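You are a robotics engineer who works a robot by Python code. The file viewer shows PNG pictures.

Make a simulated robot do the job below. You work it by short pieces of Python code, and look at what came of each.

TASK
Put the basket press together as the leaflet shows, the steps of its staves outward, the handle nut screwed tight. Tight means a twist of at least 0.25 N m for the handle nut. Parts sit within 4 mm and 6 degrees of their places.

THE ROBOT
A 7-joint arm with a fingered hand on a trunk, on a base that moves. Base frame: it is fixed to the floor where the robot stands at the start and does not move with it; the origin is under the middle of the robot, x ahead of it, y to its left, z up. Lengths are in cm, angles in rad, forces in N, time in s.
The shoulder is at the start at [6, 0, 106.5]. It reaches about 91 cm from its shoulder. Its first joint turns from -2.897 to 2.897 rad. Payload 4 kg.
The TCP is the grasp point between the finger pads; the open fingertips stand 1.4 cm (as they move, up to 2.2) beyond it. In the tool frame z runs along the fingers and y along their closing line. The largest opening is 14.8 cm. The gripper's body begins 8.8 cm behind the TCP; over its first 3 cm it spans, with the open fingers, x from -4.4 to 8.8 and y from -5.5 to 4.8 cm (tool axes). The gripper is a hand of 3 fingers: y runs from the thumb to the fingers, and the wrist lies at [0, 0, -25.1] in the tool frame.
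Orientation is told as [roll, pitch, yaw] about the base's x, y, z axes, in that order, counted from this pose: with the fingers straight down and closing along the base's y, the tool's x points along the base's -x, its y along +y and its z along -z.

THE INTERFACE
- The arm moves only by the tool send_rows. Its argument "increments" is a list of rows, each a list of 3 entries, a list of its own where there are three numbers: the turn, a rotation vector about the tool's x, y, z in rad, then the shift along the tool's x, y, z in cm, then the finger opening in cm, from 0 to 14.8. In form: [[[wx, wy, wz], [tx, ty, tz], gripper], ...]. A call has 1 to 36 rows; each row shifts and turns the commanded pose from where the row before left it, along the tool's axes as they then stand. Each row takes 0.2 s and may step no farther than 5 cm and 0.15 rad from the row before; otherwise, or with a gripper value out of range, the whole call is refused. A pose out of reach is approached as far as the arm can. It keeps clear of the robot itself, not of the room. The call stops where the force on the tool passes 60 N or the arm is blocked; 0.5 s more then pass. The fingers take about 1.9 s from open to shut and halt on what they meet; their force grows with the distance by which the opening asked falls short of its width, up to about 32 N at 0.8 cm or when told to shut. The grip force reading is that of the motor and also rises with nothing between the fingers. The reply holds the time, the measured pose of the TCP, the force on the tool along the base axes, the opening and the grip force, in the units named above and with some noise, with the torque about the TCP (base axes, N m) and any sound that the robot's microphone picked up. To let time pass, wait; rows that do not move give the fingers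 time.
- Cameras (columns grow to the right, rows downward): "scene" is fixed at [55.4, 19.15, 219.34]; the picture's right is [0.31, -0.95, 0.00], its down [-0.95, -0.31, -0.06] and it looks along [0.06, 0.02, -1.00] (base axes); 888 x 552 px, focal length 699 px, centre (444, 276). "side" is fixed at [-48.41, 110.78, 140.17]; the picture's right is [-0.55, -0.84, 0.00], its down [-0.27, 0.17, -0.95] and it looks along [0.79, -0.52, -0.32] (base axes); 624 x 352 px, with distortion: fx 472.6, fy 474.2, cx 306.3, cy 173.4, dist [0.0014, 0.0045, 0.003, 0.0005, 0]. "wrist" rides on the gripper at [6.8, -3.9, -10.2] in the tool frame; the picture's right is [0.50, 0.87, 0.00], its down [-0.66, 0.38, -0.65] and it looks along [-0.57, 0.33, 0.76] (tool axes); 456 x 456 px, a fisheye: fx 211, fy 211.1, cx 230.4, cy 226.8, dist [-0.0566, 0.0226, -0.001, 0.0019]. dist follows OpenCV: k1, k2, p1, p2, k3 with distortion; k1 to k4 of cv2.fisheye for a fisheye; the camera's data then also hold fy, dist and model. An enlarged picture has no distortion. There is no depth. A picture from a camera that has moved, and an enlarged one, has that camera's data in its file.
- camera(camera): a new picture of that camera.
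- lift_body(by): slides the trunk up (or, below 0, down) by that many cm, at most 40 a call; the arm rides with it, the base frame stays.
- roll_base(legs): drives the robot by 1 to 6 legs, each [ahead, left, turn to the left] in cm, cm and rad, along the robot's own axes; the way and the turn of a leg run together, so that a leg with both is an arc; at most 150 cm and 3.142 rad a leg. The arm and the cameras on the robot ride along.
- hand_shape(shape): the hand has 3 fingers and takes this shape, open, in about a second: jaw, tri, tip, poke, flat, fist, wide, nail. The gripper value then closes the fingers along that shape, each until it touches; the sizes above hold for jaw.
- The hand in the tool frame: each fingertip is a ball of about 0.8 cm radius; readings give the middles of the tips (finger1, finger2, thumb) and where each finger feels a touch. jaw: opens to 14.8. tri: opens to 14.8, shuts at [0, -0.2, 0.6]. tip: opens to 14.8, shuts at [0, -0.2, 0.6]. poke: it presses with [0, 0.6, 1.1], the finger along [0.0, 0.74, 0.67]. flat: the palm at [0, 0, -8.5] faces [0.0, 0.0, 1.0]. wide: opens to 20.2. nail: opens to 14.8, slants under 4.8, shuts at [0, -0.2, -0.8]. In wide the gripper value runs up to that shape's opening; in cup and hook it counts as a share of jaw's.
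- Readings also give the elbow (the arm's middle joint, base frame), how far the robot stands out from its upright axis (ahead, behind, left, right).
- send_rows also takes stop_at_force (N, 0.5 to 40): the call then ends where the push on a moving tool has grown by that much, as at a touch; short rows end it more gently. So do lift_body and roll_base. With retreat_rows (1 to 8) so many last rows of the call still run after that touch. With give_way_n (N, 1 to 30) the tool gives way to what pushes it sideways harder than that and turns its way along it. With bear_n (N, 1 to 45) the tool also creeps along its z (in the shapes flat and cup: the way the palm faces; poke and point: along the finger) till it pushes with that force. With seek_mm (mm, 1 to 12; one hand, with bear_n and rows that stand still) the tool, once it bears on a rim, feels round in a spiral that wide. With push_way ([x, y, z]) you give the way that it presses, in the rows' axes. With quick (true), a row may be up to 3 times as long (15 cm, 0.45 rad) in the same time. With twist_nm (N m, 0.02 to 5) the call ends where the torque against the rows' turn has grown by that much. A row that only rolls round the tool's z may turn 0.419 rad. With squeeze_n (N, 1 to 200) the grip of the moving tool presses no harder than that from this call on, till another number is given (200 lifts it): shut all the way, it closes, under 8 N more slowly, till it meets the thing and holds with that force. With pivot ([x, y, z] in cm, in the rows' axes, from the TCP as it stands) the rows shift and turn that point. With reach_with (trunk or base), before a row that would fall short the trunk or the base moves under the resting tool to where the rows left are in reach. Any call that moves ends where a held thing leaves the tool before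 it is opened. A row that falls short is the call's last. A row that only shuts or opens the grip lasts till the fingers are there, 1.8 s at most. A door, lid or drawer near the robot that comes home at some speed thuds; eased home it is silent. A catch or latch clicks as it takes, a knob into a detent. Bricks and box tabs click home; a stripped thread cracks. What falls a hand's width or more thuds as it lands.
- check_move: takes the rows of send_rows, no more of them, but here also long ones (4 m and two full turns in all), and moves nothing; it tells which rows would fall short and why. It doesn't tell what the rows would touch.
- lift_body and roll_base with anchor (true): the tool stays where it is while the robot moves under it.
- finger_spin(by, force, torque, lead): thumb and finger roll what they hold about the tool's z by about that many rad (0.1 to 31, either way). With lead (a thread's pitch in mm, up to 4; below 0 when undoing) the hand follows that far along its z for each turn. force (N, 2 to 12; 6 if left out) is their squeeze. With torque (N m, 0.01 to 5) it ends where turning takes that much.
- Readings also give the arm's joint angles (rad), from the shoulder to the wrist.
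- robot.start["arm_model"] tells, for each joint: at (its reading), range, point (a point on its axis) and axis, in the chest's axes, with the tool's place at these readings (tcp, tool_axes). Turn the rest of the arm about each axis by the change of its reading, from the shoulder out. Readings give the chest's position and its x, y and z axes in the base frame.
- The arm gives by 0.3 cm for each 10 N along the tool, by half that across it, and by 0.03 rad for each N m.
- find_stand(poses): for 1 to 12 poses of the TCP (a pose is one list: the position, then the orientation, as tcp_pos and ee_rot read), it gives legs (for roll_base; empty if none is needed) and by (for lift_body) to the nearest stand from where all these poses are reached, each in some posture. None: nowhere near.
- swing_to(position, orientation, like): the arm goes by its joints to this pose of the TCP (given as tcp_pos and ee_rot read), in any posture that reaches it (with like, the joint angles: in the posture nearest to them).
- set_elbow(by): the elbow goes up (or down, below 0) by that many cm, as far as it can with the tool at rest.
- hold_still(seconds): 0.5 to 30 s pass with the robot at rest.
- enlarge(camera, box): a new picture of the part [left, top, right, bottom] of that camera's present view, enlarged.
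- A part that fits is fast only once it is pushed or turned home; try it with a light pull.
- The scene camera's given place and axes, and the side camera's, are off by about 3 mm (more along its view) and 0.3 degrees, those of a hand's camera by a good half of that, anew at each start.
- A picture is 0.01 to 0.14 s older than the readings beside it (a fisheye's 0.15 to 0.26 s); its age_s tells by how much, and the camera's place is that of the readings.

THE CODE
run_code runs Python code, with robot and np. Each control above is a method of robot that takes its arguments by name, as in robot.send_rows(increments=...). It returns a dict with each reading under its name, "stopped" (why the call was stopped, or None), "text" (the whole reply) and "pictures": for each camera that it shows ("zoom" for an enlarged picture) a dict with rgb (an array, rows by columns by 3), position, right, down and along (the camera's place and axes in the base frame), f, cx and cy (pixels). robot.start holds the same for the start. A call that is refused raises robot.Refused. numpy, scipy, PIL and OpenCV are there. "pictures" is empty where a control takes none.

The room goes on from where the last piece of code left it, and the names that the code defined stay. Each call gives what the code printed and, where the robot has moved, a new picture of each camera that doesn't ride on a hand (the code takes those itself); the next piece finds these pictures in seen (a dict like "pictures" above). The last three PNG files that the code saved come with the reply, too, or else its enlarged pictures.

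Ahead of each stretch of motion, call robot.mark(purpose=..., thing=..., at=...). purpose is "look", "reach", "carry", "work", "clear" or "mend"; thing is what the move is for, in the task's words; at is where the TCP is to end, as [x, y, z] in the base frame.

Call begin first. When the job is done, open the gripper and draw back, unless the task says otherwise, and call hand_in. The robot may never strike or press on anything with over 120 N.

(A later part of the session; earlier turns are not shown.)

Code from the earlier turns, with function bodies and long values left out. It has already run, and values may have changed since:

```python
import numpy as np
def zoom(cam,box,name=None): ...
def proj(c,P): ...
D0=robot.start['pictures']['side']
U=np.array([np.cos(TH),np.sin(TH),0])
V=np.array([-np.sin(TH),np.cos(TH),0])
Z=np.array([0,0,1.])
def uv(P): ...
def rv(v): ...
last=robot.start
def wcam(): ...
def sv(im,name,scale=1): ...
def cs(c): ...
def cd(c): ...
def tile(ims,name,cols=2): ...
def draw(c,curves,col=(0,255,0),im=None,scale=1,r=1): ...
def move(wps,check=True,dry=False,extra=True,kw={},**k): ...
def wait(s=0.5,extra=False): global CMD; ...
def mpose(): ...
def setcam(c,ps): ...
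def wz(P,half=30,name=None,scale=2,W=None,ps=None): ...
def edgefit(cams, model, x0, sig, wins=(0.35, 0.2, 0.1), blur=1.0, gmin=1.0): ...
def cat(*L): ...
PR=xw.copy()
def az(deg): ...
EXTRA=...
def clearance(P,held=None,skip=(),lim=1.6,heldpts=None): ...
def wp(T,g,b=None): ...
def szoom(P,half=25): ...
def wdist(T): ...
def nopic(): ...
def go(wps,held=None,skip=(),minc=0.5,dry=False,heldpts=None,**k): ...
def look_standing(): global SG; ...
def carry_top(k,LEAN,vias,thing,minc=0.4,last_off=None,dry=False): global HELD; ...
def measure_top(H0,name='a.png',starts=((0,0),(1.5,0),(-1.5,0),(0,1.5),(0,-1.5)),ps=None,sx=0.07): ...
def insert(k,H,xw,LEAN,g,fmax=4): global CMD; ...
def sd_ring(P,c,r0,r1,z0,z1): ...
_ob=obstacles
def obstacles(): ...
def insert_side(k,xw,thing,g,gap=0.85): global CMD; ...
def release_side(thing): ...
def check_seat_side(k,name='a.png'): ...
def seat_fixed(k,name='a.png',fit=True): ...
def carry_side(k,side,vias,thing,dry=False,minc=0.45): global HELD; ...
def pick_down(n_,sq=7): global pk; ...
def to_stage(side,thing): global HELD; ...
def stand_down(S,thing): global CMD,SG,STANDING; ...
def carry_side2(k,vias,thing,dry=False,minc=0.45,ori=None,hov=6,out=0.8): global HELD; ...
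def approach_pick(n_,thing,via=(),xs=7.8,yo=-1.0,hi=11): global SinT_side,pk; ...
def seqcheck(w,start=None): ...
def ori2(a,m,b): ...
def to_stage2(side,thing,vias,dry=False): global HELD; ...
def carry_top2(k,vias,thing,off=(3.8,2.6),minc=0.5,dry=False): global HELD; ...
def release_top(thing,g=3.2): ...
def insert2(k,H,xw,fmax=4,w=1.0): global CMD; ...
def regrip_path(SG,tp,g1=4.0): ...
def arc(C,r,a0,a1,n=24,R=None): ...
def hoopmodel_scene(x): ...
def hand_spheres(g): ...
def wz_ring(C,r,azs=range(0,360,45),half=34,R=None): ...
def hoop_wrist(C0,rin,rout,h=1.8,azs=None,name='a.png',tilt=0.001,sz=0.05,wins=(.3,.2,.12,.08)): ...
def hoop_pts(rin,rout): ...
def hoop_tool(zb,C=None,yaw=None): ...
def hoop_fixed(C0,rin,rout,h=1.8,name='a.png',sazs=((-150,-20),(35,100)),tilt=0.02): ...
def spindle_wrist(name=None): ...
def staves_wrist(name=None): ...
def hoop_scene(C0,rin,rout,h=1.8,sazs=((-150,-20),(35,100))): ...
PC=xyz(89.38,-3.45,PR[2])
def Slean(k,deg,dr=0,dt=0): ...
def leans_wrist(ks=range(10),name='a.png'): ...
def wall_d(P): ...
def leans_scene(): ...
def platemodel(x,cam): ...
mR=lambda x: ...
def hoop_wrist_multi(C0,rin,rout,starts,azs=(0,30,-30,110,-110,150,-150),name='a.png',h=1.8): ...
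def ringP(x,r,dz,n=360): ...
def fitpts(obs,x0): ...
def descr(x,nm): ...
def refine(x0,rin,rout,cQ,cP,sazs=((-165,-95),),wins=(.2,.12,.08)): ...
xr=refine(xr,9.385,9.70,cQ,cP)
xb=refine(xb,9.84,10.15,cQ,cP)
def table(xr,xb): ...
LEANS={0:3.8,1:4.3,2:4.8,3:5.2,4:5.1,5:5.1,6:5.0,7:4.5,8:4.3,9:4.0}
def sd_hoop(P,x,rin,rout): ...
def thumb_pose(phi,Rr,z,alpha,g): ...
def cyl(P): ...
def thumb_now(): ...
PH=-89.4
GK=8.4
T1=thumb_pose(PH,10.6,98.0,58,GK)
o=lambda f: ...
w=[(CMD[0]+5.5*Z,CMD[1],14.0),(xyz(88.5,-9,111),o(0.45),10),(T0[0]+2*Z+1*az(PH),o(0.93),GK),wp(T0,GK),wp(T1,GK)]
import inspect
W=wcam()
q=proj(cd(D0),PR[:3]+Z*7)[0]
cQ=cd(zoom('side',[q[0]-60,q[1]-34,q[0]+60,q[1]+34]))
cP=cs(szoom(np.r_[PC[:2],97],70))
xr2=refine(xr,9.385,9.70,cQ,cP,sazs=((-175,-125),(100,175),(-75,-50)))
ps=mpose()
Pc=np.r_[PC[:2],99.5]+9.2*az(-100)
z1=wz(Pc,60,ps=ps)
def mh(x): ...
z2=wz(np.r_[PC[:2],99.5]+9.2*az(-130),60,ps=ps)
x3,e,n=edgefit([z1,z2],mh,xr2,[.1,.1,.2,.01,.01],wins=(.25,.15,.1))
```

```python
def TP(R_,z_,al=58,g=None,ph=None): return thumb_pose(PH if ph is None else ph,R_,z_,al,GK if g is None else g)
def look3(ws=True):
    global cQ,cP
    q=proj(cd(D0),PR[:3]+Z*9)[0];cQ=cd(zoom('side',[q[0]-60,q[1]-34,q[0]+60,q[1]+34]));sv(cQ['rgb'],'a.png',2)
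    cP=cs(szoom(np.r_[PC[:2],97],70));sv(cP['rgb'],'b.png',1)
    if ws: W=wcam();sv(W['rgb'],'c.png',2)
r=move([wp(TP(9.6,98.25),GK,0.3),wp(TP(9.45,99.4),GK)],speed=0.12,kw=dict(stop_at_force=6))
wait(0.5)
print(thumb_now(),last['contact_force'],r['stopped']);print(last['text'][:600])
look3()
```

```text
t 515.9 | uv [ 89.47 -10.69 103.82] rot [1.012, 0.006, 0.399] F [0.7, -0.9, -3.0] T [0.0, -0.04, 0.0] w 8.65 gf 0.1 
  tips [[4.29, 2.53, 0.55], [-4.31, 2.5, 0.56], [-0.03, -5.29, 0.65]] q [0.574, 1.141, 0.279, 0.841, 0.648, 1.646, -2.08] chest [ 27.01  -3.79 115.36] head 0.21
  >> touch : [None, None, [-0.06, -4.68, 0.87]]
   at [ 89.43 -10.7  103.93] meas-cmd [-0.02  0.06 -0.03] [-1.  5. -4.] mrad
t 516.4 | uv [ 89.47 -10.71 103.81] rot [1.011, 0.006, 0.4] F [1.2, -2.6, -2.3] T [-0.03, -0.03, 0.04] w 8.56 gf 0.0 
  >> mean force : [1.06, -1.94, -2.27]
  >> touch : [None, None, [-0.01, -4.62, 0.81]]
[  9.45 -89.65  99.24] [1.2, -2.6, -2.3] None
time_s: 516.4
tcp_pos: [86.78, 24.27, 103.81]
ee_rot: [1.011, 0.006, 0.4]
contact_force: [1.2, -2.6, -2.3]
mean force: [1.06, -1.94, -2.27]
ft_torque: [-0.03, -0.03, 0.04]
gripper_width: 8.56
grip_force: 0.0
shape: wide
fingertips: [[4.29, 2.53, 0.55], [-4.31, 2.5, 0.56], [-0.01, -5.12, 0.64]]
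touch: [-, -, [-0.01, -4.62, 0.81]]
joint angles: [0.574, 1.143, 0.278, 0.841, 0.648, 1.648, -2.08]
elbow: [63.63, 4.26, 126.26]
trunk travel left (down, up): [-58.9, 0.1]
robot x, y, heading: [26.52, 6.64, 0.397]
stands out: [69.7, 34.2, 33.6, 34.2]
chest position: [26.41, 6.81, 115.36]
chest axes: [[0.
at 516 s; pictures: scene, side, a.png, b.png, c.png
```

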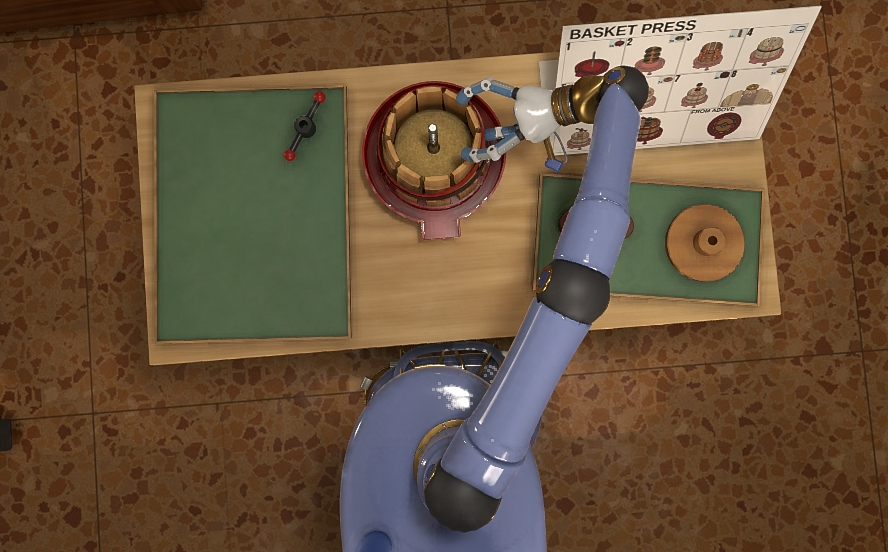

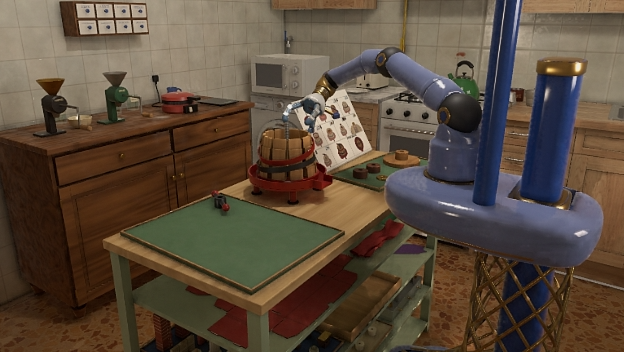

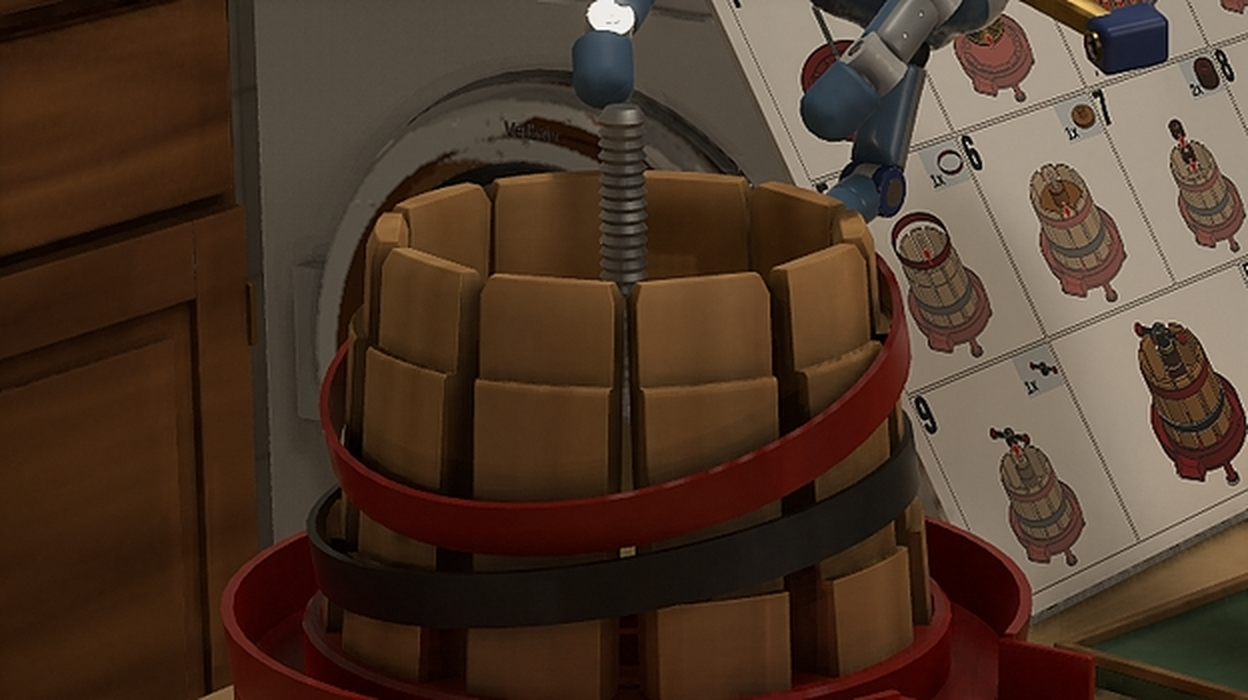

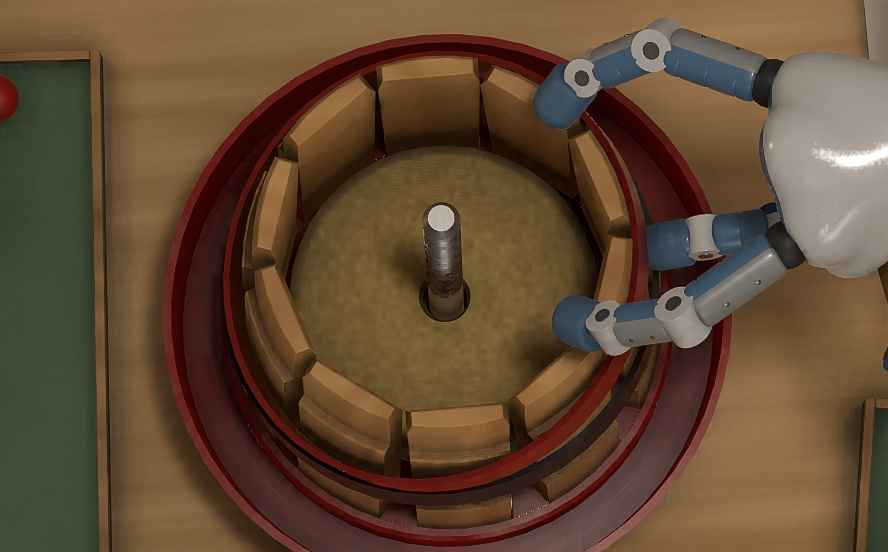

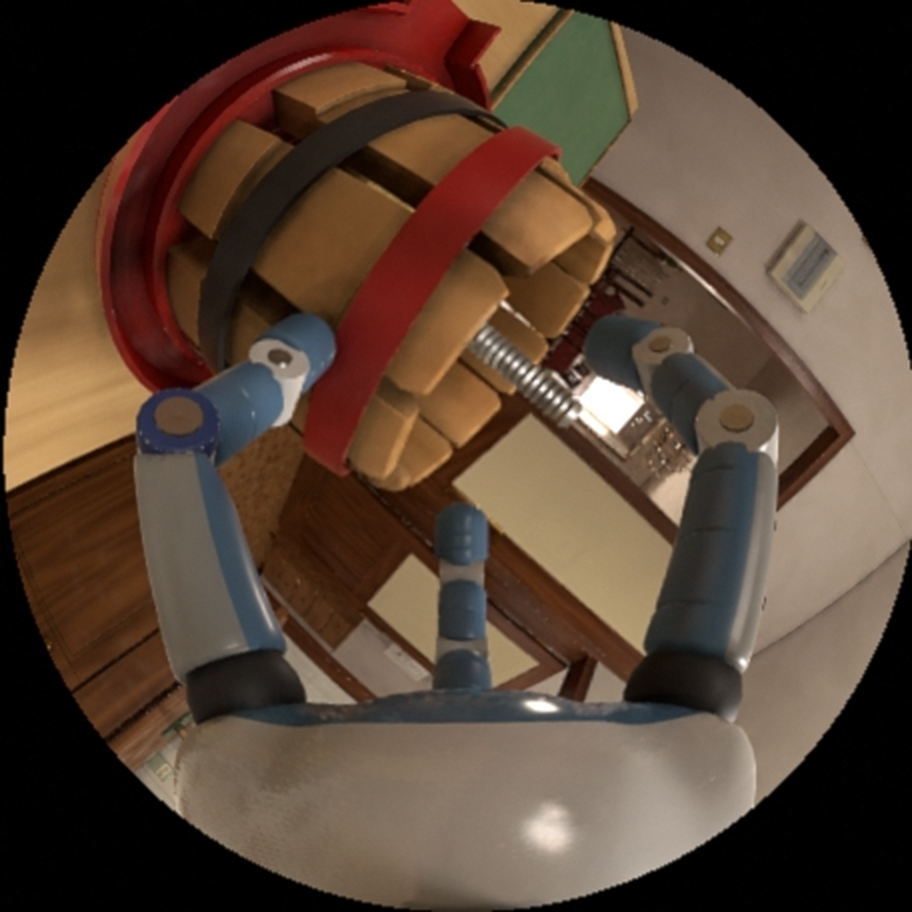

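```python
def touch_cyl():
    T=mpose();return [None if t is None else cyl(T[0]+T[1]@np.array(t)) for t in last['touch']] if last.get('touch') else None
print(touch_cyl())
def hoop_hook(x0,name='c.png'):
    ps=mpose();R=rv(np.r_[x0[3:5],0])
    Zs=[wz(arc(x0[:3]-0.9*R[:,2],9.7,a,a+1,2,R)[0][0],60,ps=ps) for a in (-100,-130)]
    def mh(x):
        R=rv(np.r_[x[3:5],0]);C=x[:3];B=C-1.8*R[:,2]
        return cat(arc(B,9.70,-150,-98,30,R),arc(C,9.70,-150,-70,40,R))
    x,e,n=edgefit(Zs,mh,x0,[.15,.15,.3,.03,.03],wins=(.35,.25,.15,.1));print(e,n);descr(x,'wrist')
    tile([draw(z_,[mh(x)[0]]) for z_ in Zs],name,2)
    P=ringP(x,9.70,-1.8);c=np.array([cyl(p) for p in P]);i=np.argmin(abs(c[:,1]+89.4));print('outer bottom',c[i],'inner bottom',cyl(ringP(x,9.385,-1.8)[i]),'inner top',cyl(ringP(x,9.385,0)[i]))
    return x
xw=hoop_hook(x3)
xr=refine(xr2,9.385,9.70,cQ,cP,sazs=((-175,-130),(100,175)));descr(xr,'red')
```

```text
[None, None, array([  9.04, -89.64,  99.57])]
0.006 91
wrist bottom centre offset [-0.01  0.03] z 96.94 tilt 16.7 low side az 90.3
outer bottom [  9.26 -89.29  99.73] inner bottom [  8.96 -89.3   99.64] inner top [  8.44 -89.27 101.37]
   res 0.004 0.005
red bottom centre offset [0.04 0.26] z 96.86 tilt 17.0 low side az 88.5
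at 516 s; pictures: c.png
```

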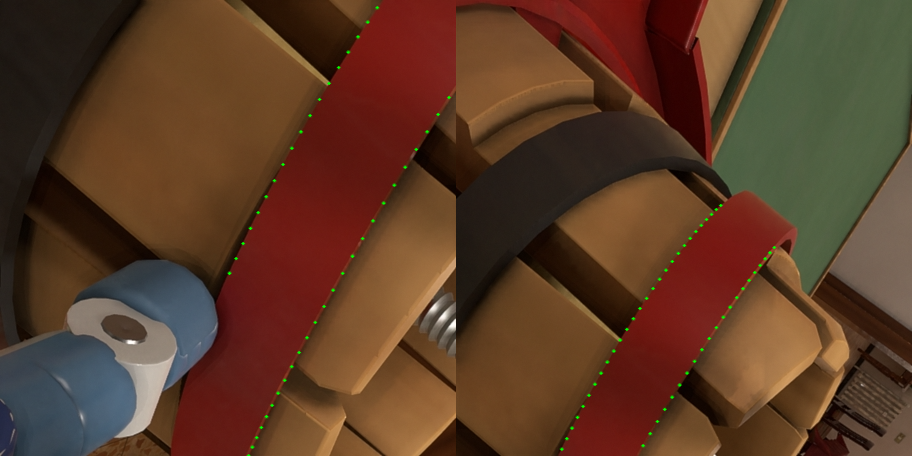

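```python
r=move([wp(TP(9.28,99.85),GK,0.3),wp(TP(9.0,100.35),GK)],speed=0.1,kw=dict(stop_at_force=4))
wait(0.5)
print(thumb_now(),touch_cyl(),r['stopped'])
look3(False)
xw=hoop_hook(xw+np.r_[0,0,.4,0,0]+np.r_[0,0,0,(-0.04*U)[:2]])
xr=refine(xw,9.385,9.70,cQ,cP,sazs=((-175,-130),(100,175)));descr(xr,'red')
```

```text
t 518.1 | uv [ 89.45 -10.68 104.57] rot [1.008, 0.003, 0.399] F [2.6, -4.8, -3.4] T [-0.16, -0.11, 0.04] w 8.39 gf 0.0 | STOP: stopped in row 5: the force on the tool changed by as much as was asked; the commanded pose now lies on the row's line, as far along as the tool got
  tips [[4.29, 2.53, 0.55], [-4.31, 2.5, 0.56], [0.03, -4.95, 0.67]] q [0.574, 1.127, 0.279, 0.846, 0.648, 1.648, -2.072] chest [ 27.1   -3.88 115.44] head 0.22
  >> touch : [None, None, [0.02, -4.5, 0.89]]
t 518.6 | uv [ 89.49 -10.68 104.55] rot [1.004, 0.004, 0.399] F [2.7, -5.9, -2.3] T [-0.19, -0.1, -0.03] w 8.37 gf 0.0 
  >> mean force : [2.02, -5.65, -2.88]
  >> touch : [None, None, [0.0, -4.5, 0.89]]
[  9.36 -89.83  99.97] [None, None, array([  8.93, -89.64, 100.23])] stopped in row 5: the force on the tool changed by as much as was asked; the commanded pose now lies on the row's line, as far along as the tool got
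0.009 92
wrist bottom centre offset [-0.02  0.06] z 97.38 tilt 18.2 low side az 84.0
outer bottom [  9.16 -89.01 100.38] inner bottom [  8.86 -89.01 100.29] inner top [  8.3  -88.54 102.  ]
   res 0.004 0.006
red bottom centre offset [0.08 0.29] z 97.39 tilt 18.4 low side az 84.0
at 519 s; pictures: scene, side, a.png, b.png, c.png
```

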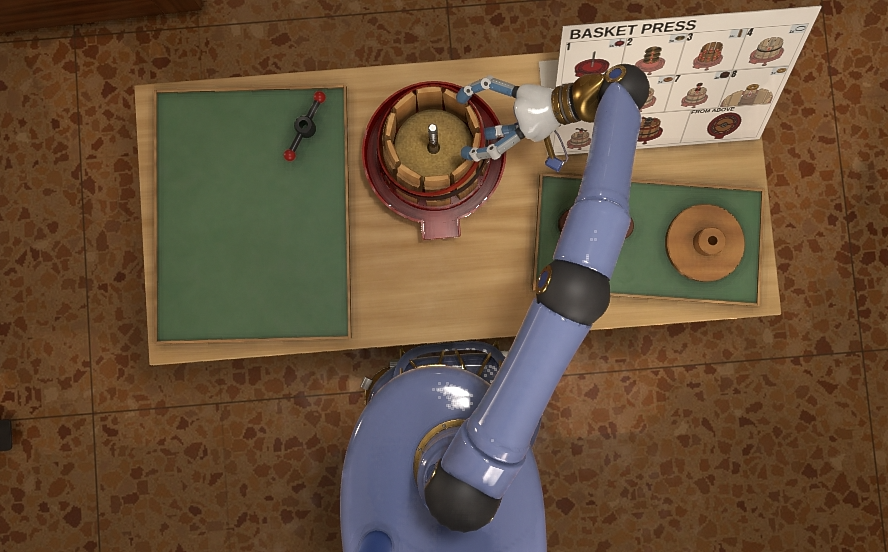

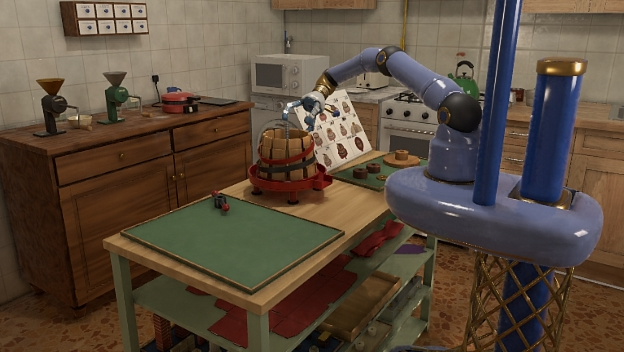

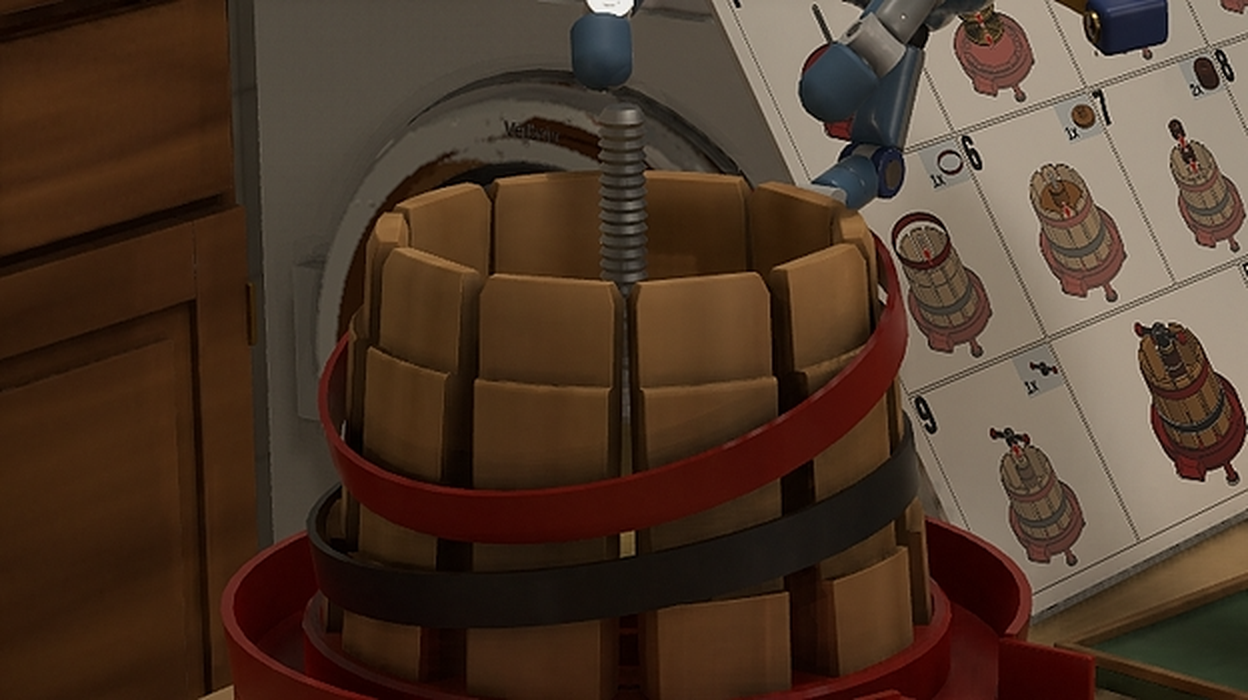

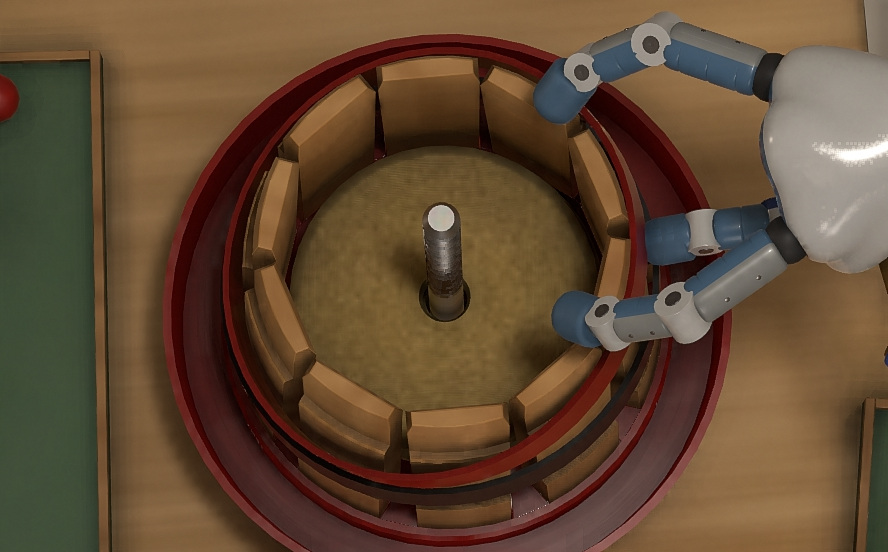

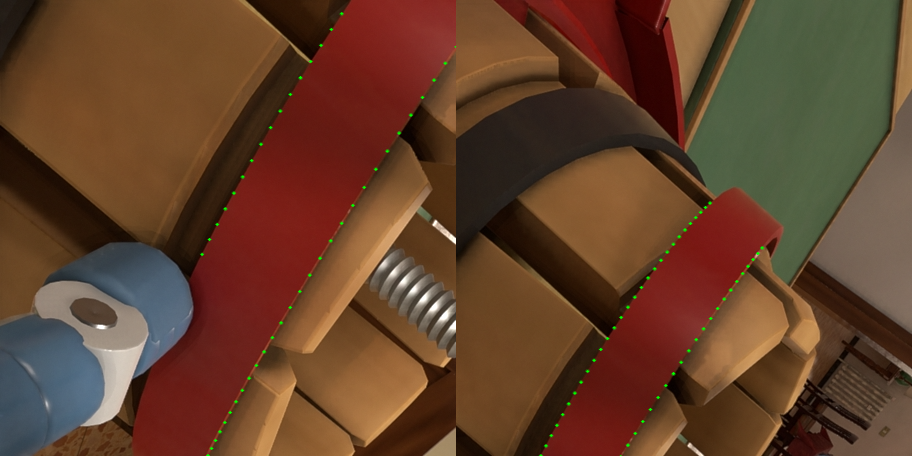

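```python
r=move([wp(TP(9.3,100.6),GK,0.3),wp(TP(9.12,101.25),GK)],speed=0.1,kw=dict(stop_at_force=5))
wait(0.5)
print(thumb_now(),touch_cyl(),r['stopped'])
look3(False)
xw=hoop_hook(xw+np.r_[0,0,.6,0,0]+np.r_[0,0,0,(-0.06*U)[:2]])
xr=refine(xw,9.385,9.70,cQ,cP,sazs=((-175,-130),(100,175)));descr(xr,'red')
```

```text
t 520.1 | uv [ 89.53 -10.05 105.86] rot [1.013, -0.004, 0.404] F [0.0, -2.6, -2.5] T [-0.06, 0.02, 0.0] w 8.33 gf 0.1 
  tips [[4.29, 2.53, 0.55], [-4.31, 2.5, 0.56], [-0.04, -4.87, 0.56]] q [0.569, 1.114, 0.288, 0.843, 0.651, 1.658, -2.061] chest [ 27.08  -3.84 115.44] head 0.22
  >> touch : [None, None, [-0.12, -4.47, 0.95]]
   at [ 89.59 -10.13 105.84] meas-cmd [0.14 0.3  0.03] [ 1. -4.  2.] mrad
t 520.6 | uv [ 89.52 -10.04 105.89] rot [1.013, -0.004, 0.404] F [0.2, -1.3, -1.1] T [-0.12, 0.0, -0.03] w 8.37 gf 0.2 
  >> mean force : [0.08, -2.5, -1.56]
  >> touch : [None, None, [-0.14, -4.49, 0.92]]
[  8.77 -88.11 101.44] [None, None, array([  8.26, -87.35, 101.57])] None
0.005 89
wrist bottom centre offset [0.25 0.31] z 98.22 tilt 23.4 low side az 96.1
outer bottom [  8.6  -89.15 102.05] inner bottom [  8.31 -89.09 101.92] inner top [  7.6  -89.59 103.58]
   res 0.004 0.021
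red bottom centre offset [0.29 0.28] z 98.15 tilt 22.6 low side az 96.9
at 521 s; pictures: scene, side, a.png, b.png, c.png
```

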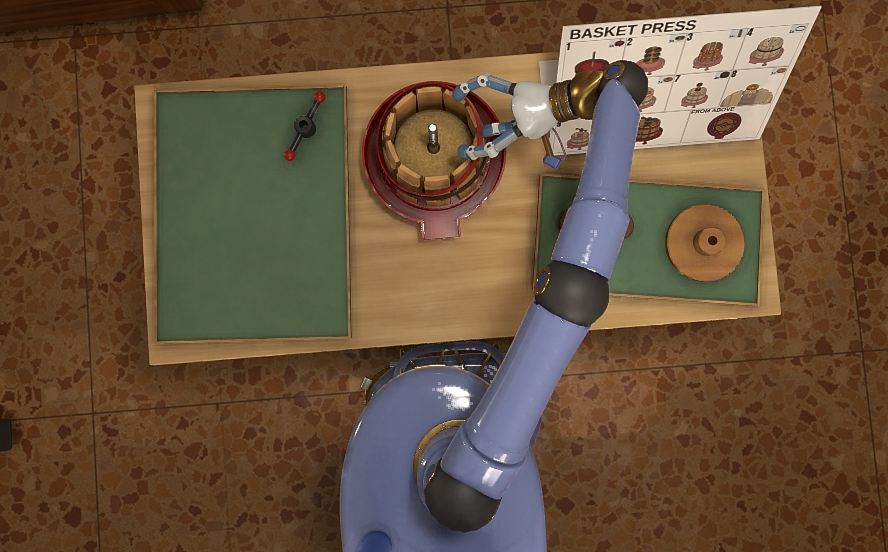

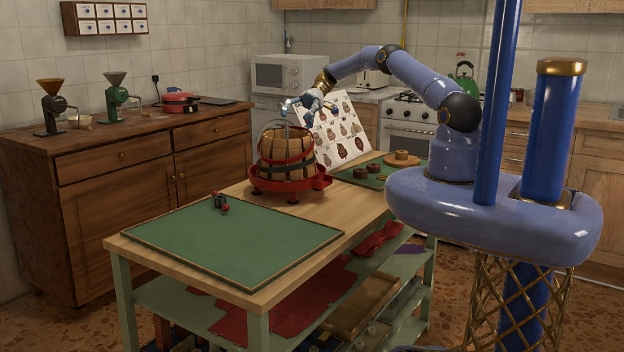

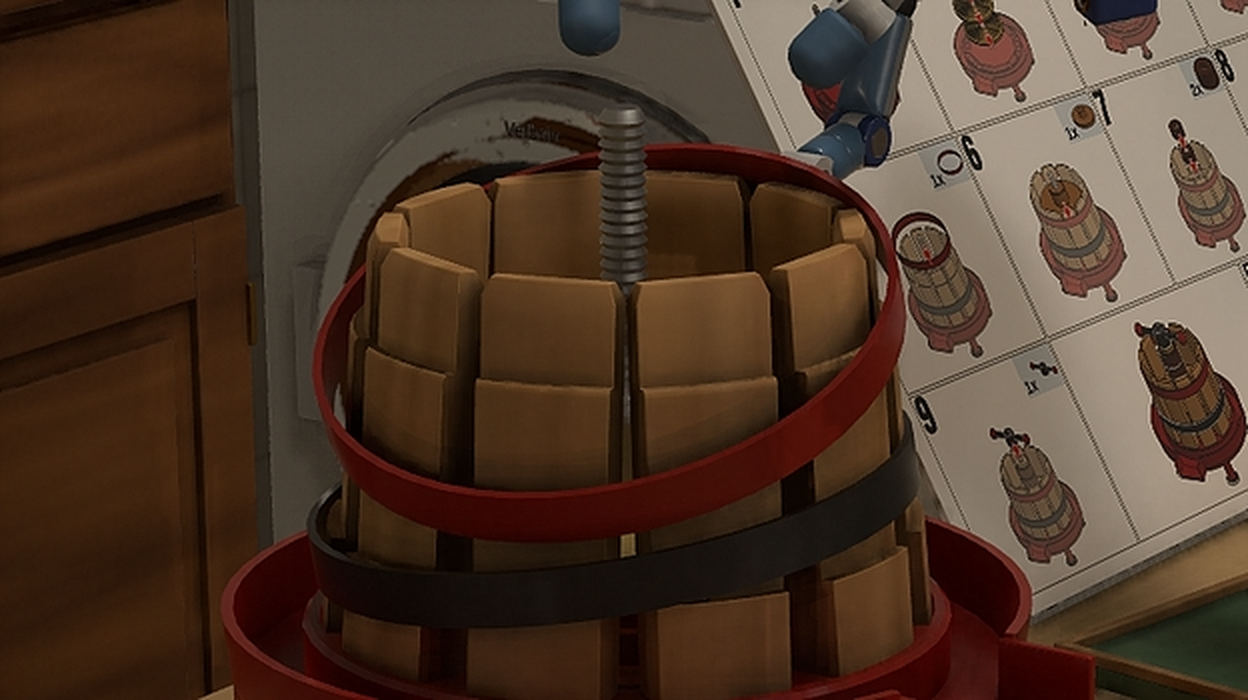

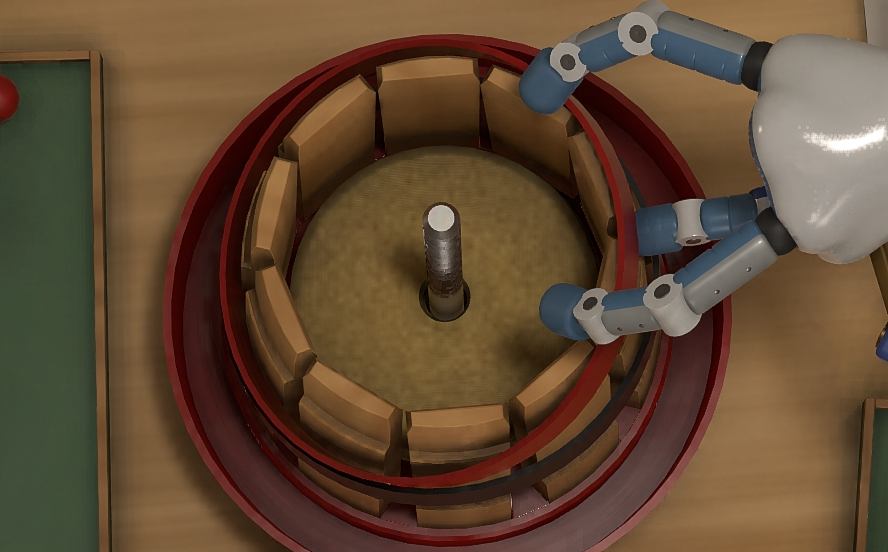

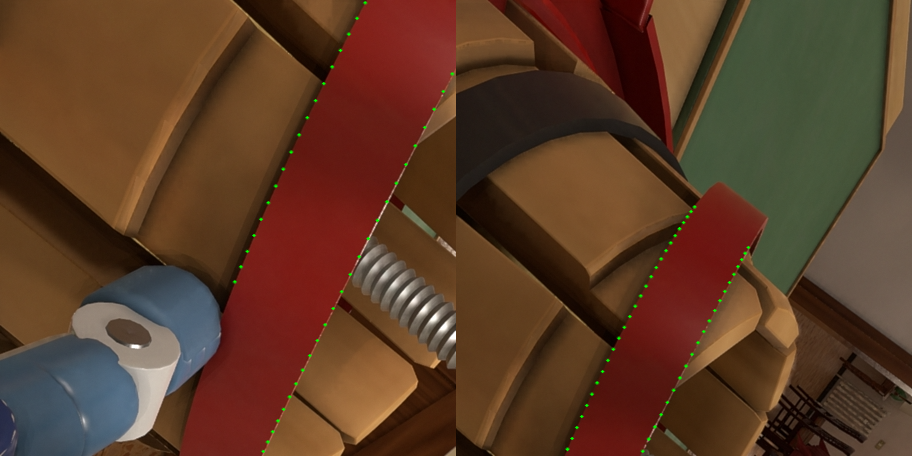

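```python
r=move([wp(TP(8.95,101.9),GK,0.3),wp(TP(8.75,102.4),GK,0.3),wp(TP(8.45,102.8),GK)],speed=0.1,kw=dict(stop_at_force=4))
wait(0.5)
print(thumb_now(),touch_cyl(),r['stopped'])
look3(False)
xw=hoop_hook(xw+np.r_[0.5*V+.6*Z,0,0]+np.r_[0,0,0,(-0.07*U)[:2]])
xr=refine(xw,9.385,9.70,cQ,cP,sazs=((-175,-130),(100,175)));descr(xr,'red')
```

```text
t 522.0 | uv [ 89.49  -9.38 107.46] rot [1.009, -0.004, 0.406] F [1.0, -1.4, -0.8] T [-0.06, -0.02, -0.01] w 8.37 gf 0.1 
  tips [[4.29, 2.53, 0.55], [-4.31, 2.5, 0.56], [-0.01, -4.96, 0.59]] q [0.567, 1.075, 0.297, 0.869, 0.656, 1.656, -2.042] chest [ 26.91  -3.83 115.34] head 0.22
  >> touch : [None, None, [-0.04, -4.84, 1.18]]
   at [ 89.43  -9.39 107.39] meas-cmd [-0.01  0.37  0.03] [-2. -3.  3.] mrad
t 522.5 | uv [ 89.5   -9.44 107.45] rot [1.009, -0.004, 0.406] F [0.4, -1.6, -0.7] T [-0.04, -0.03, 0.03] w 8.29 gf 0.1 
  >> mean force : [0.12, -1.69, -0.32]
  >> touch : [None, None, [-0.11, -4.79, 1.2]]
[  7.99 -89.56 102.86] [None, None, array([  7.53, -87.98, 102.72])] None
0.021 65
wrist bottom centre offset [-0.97 -2.22] z 98.26 tilt 39.5 low side az 85.7
outer bottom [  9.69 -88.98 104.34] inner bottom [  9.45 -89.18 104.15] inner top [  8.31 -88.48 105.53]
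   res 0.023 0.035
red bottom centre offset [-0.92 -2.18] z 98.23 tilt 39.5 low side az 87.6
at 523 s; pictures: scene, side, a.png, b.png, c.png
```

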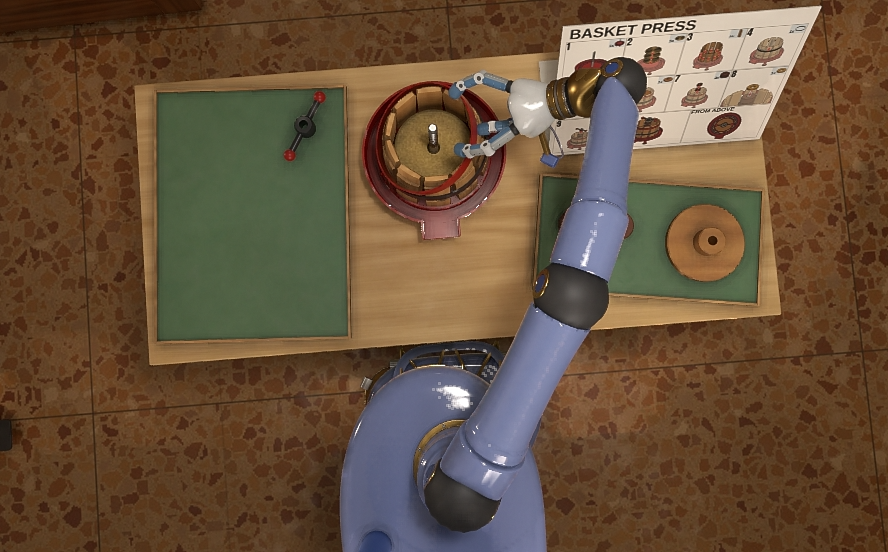

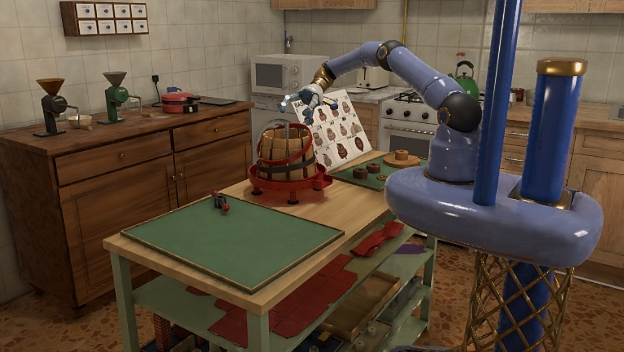

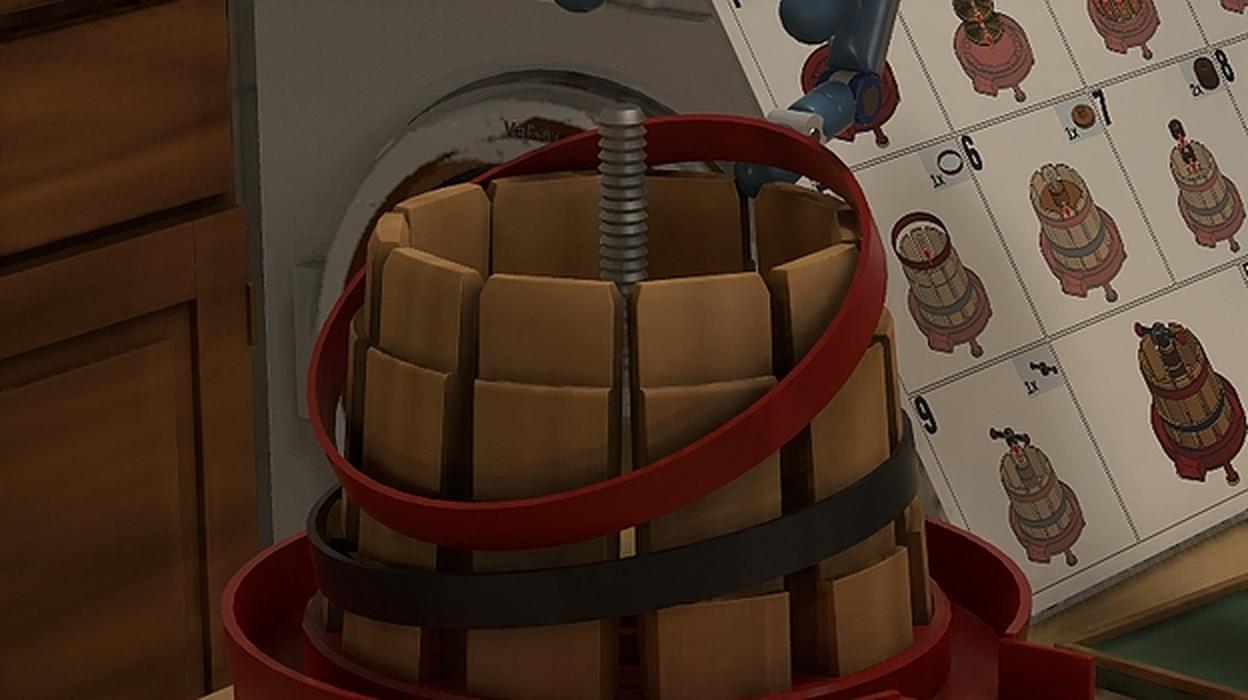

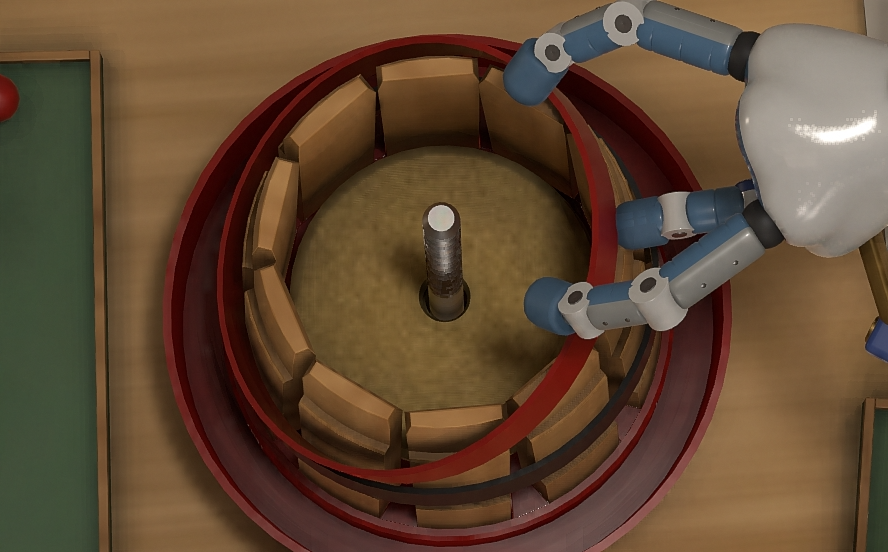

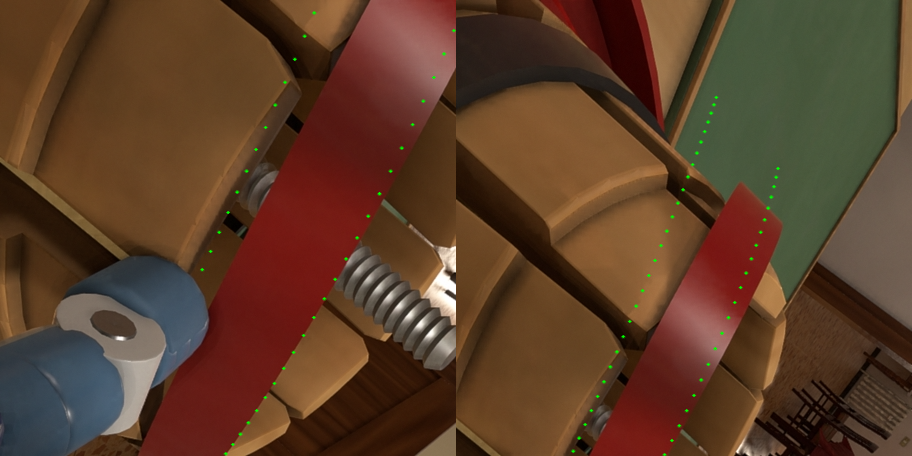

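```python
obs=[(cQ,2,9.70,-1.8,[(400,535),(500,549),(600,535),(700,490),(800,415),(860,345)]),
     (cQ,2,9.70,0,[(400,492),(500,505),(600,490),(700,445),(800,365)]),
     (cQ,2,9.385,-1.8,[(680,161),(560,172),(760,163)]),
     (cP,1,9.385,0,[(593,230),(588,280),(560,355),(500,425),(420,463),(350,466),(260,405),(230,330),(232,210),(280,110)])]
x0=np.r_[PC[:2]+ (2.0*V)[:2],100.3,(-0.5*U)[:2]]
xf=fitpts(obs,x0);descr(xf,'pts')
def mS(x):
    R=rv(np.r_[x[3:5],0]);C=x[:3];B=C-1.8*R[:,2]
    return cat(arc(B,9.7,60,200,50,R),arc(C,9.7,60,200,50,R),arc(B,9.385,-85,-45,12,R),arc(C,9.385,-110,-40,12,R))
def mP(x):
    R=rv(np.r_[x[3:5],0]);C=x[:3];B=C-1.8*R[:,2]
    return cat(arc(C,9.385,-190,-120,30,R),arc(B,9.7,-170,-120,20,R),arc(C,9.385,-95,-65,12,R),arc(C,9.7,30,170,40,R))
x=xf
for it in range(3):
    x,e,n=edgefit([cQ],mS,x,[.05,.05,.3,.03,.03],wins=(.2,.12,.08));x,e1,n=edgefit([cP],mP,x,[.3,.3,.001,1e-4,1e-4],wins=(.12,.08))
print(e,e1);descr(x,'red');xr=x
xw=hoop_hook(xr)
tile([draw(cQ,[mS(x)[0]]),draw(cP,[mP(x)[0]])],'a.png',2)
for a in (-89.4,):
    for r_,dz in ((9.7,-1.8),(9.385,-1.8),(9.385,0),(9.7,0)):
        c=np.array([cyl(p) for p in ringP(xr,r_,dz)]);i=np.argmax(c[:,2]);j=np.argmin(c[:,2]);print(r_,dz,c[i],c[j])
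```

```text
res 1.33
pts bottom centre offset [0.29 0.94] z 98.83 tilt 28.7 low side az 87.3
0.003 0.004
red bottom centre offset [0.12 0.99] z 98.76 tilt 29.0 low side az 84.7
0.004 97
wrist bottom centre offset [0.09 0.92] z 98.69 tilt 29.2 low side az 84.6
outer bottom [  7.56 -90.02 103.4 ] inner bottom [  7.28 -89.99 103.25] inner top [  6.41 -89.25 104.82]
9.7 -1.8 [  7.49 -97.61 103.46] [ 9.48 84.04 94.05]
9.385 -1.8 [  7.21 -97.61 103.31] [ 9.21 80.97 94.21]
9.385 0 [  6.34 -99.41 104.88] [10.08 83.16 95.78]
9.7 0 [  6.61 -94.97 105.04] [10.35 82.22 95.63]
at 523 s; pictures: c.png, a.png
```

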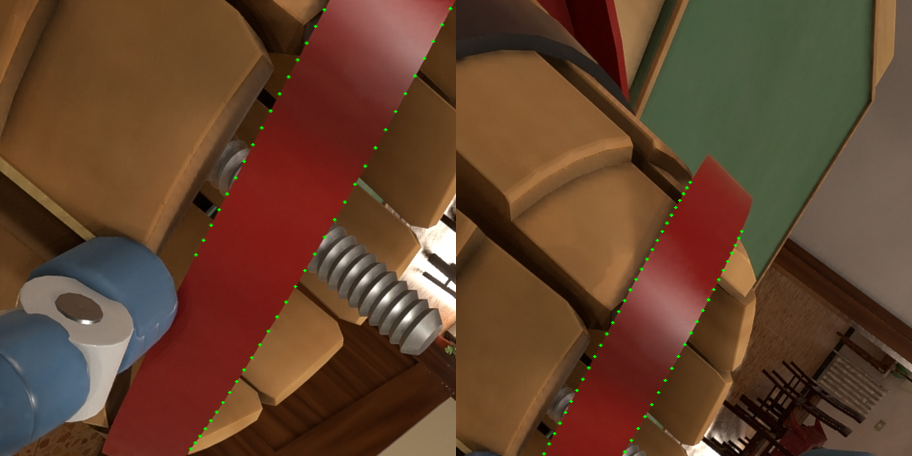

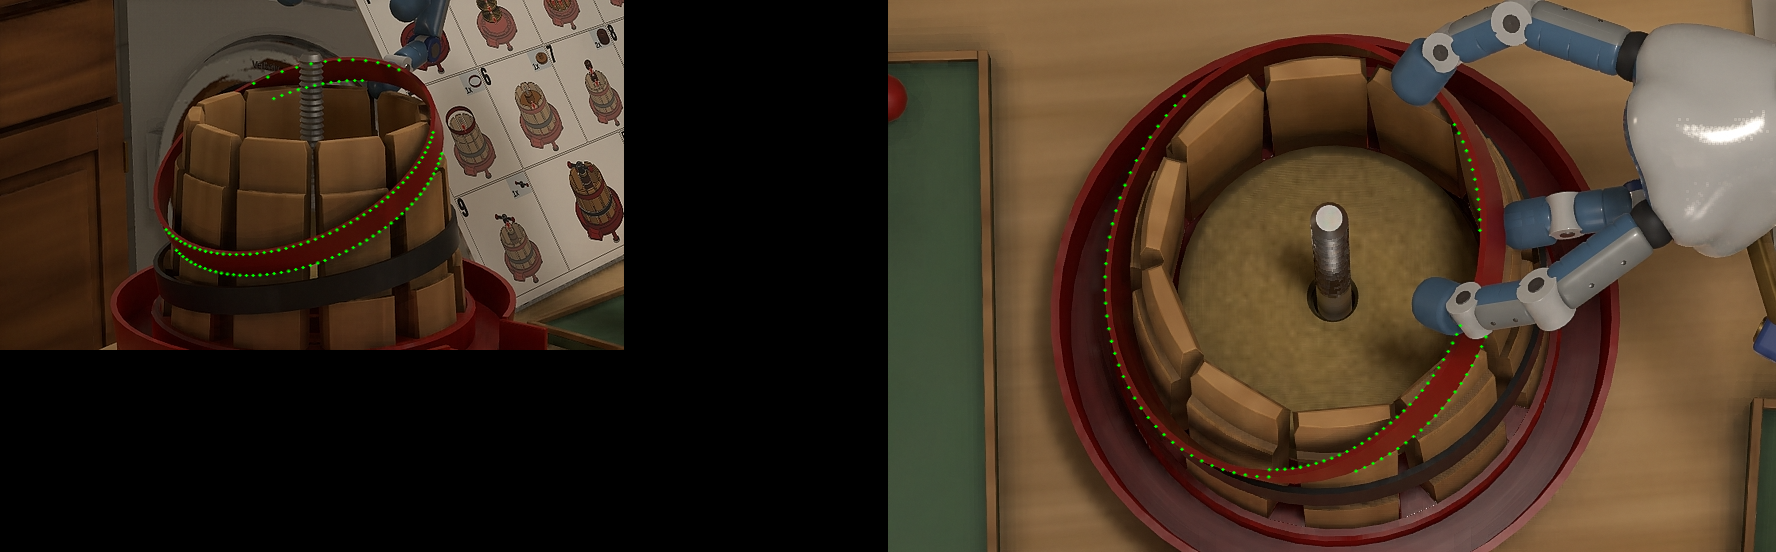

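```python
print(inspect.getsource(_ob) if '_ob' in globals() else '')
print(list(EXTRA.keys()))
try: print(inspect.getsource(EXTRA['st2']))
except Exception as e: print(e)
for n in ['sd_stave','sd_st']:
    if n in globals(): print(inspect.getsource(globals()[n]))
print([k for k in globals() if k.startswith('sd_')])
def hp(x,n=180): return np.vstack([ringP(x,r_,dz,n) for r_,dz in ((9.385,-1.8),(9.385,-1.2),(9.385,-.6),(9.385,0),(9.7,-1.8))])
O=obstacles()
P=hp(xr,360)
for k in [f'st{i}' for i in range(10)]+['hoopB']:
    d=O[k](P);i=d.argmin();print(k,d[i].round(2),cyl(P[i]))
```

```text
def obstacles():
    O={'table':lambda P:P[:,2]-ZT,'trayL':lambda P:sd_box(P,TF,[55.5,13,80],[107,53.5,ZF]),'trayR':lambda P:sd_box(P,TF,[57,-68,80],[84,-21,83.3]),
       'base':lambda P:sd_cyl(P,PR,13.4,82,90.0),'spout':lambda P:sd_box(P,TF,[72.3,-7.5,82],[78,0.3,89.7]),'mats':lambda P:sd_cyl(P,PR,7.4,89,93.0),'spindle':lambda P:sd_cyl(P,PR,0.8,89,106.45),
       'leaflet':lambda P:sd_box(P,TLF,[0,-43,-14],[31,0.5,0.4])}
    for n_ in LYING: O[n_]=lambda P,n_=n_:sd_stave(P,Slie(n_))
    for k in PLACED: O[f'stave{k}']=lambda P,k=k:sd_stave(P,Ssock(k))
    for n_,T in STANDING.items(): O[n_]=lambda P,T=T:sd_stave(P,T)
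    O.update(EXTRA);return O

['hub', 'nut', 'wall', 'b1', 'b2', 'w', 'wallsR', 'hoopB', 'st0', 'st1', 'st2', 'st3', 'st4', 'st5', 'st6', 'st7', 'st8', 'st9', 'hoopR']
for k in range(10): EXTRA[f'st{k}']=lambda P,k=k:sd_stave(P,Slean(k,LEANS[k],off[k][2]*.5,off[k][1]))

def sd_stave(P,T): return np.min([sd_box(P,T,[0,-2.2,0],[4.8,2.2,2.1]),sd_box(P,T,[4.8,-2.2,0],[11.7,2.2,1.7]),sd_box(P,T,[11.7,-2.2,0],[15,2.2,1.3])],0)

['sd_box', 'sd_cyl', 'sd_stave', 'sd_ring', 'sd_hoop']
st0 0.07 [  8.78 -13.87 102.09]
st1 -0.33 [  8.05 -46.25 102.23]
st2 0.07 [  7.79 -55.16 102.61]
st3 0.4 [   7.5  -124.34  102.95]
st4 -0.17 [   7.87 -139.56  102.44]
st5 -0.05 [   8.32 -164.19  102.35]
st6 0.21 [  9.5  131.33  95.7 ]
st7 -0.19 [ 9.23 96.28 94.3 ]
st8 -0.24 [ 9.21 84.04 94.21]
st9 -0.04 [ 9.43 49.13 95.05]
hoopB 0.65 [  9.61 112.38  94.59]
at 523 s; pictures: none, as the robot has not moved
```

```python
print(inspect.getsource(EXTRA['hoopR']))
PH2=-95.3
w=[wp(TP(9.1,103.3,55,8.2),8.2,0.4),wp(TP(9.5,104.6,30,6.0,-92),6.0,0.45),wp(TP(8.9,104.6,6,4.2,PH2),4.2,0.45),wp(TP(8.85,104.25,0,4.0,PH2),4.0)]
P=go(w,speed=0.6,dry=True)
print([ (uv(a[0]).round(1)) for a in w], wdist(w[-1][0],w[-1][1]) if 'wdist' in globals() else '')
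print(clearance(P[-3:],lim=2.5))
```

```text
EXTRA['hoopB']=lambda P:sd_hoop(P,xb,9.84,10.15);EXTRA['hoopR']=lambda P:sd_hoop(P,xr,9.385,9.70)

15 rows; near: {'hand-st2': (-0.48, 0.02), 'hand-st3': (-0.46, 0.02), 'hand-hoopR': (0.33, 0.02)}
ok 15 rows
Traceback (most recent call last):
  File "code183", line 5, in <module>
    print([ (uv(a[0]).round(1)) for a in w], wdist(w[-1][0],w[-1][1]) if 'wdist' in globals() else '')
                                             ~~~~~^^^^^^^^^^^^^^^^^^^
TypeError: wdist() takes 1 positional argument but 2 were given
at 523 s; pictures: scene, side
```

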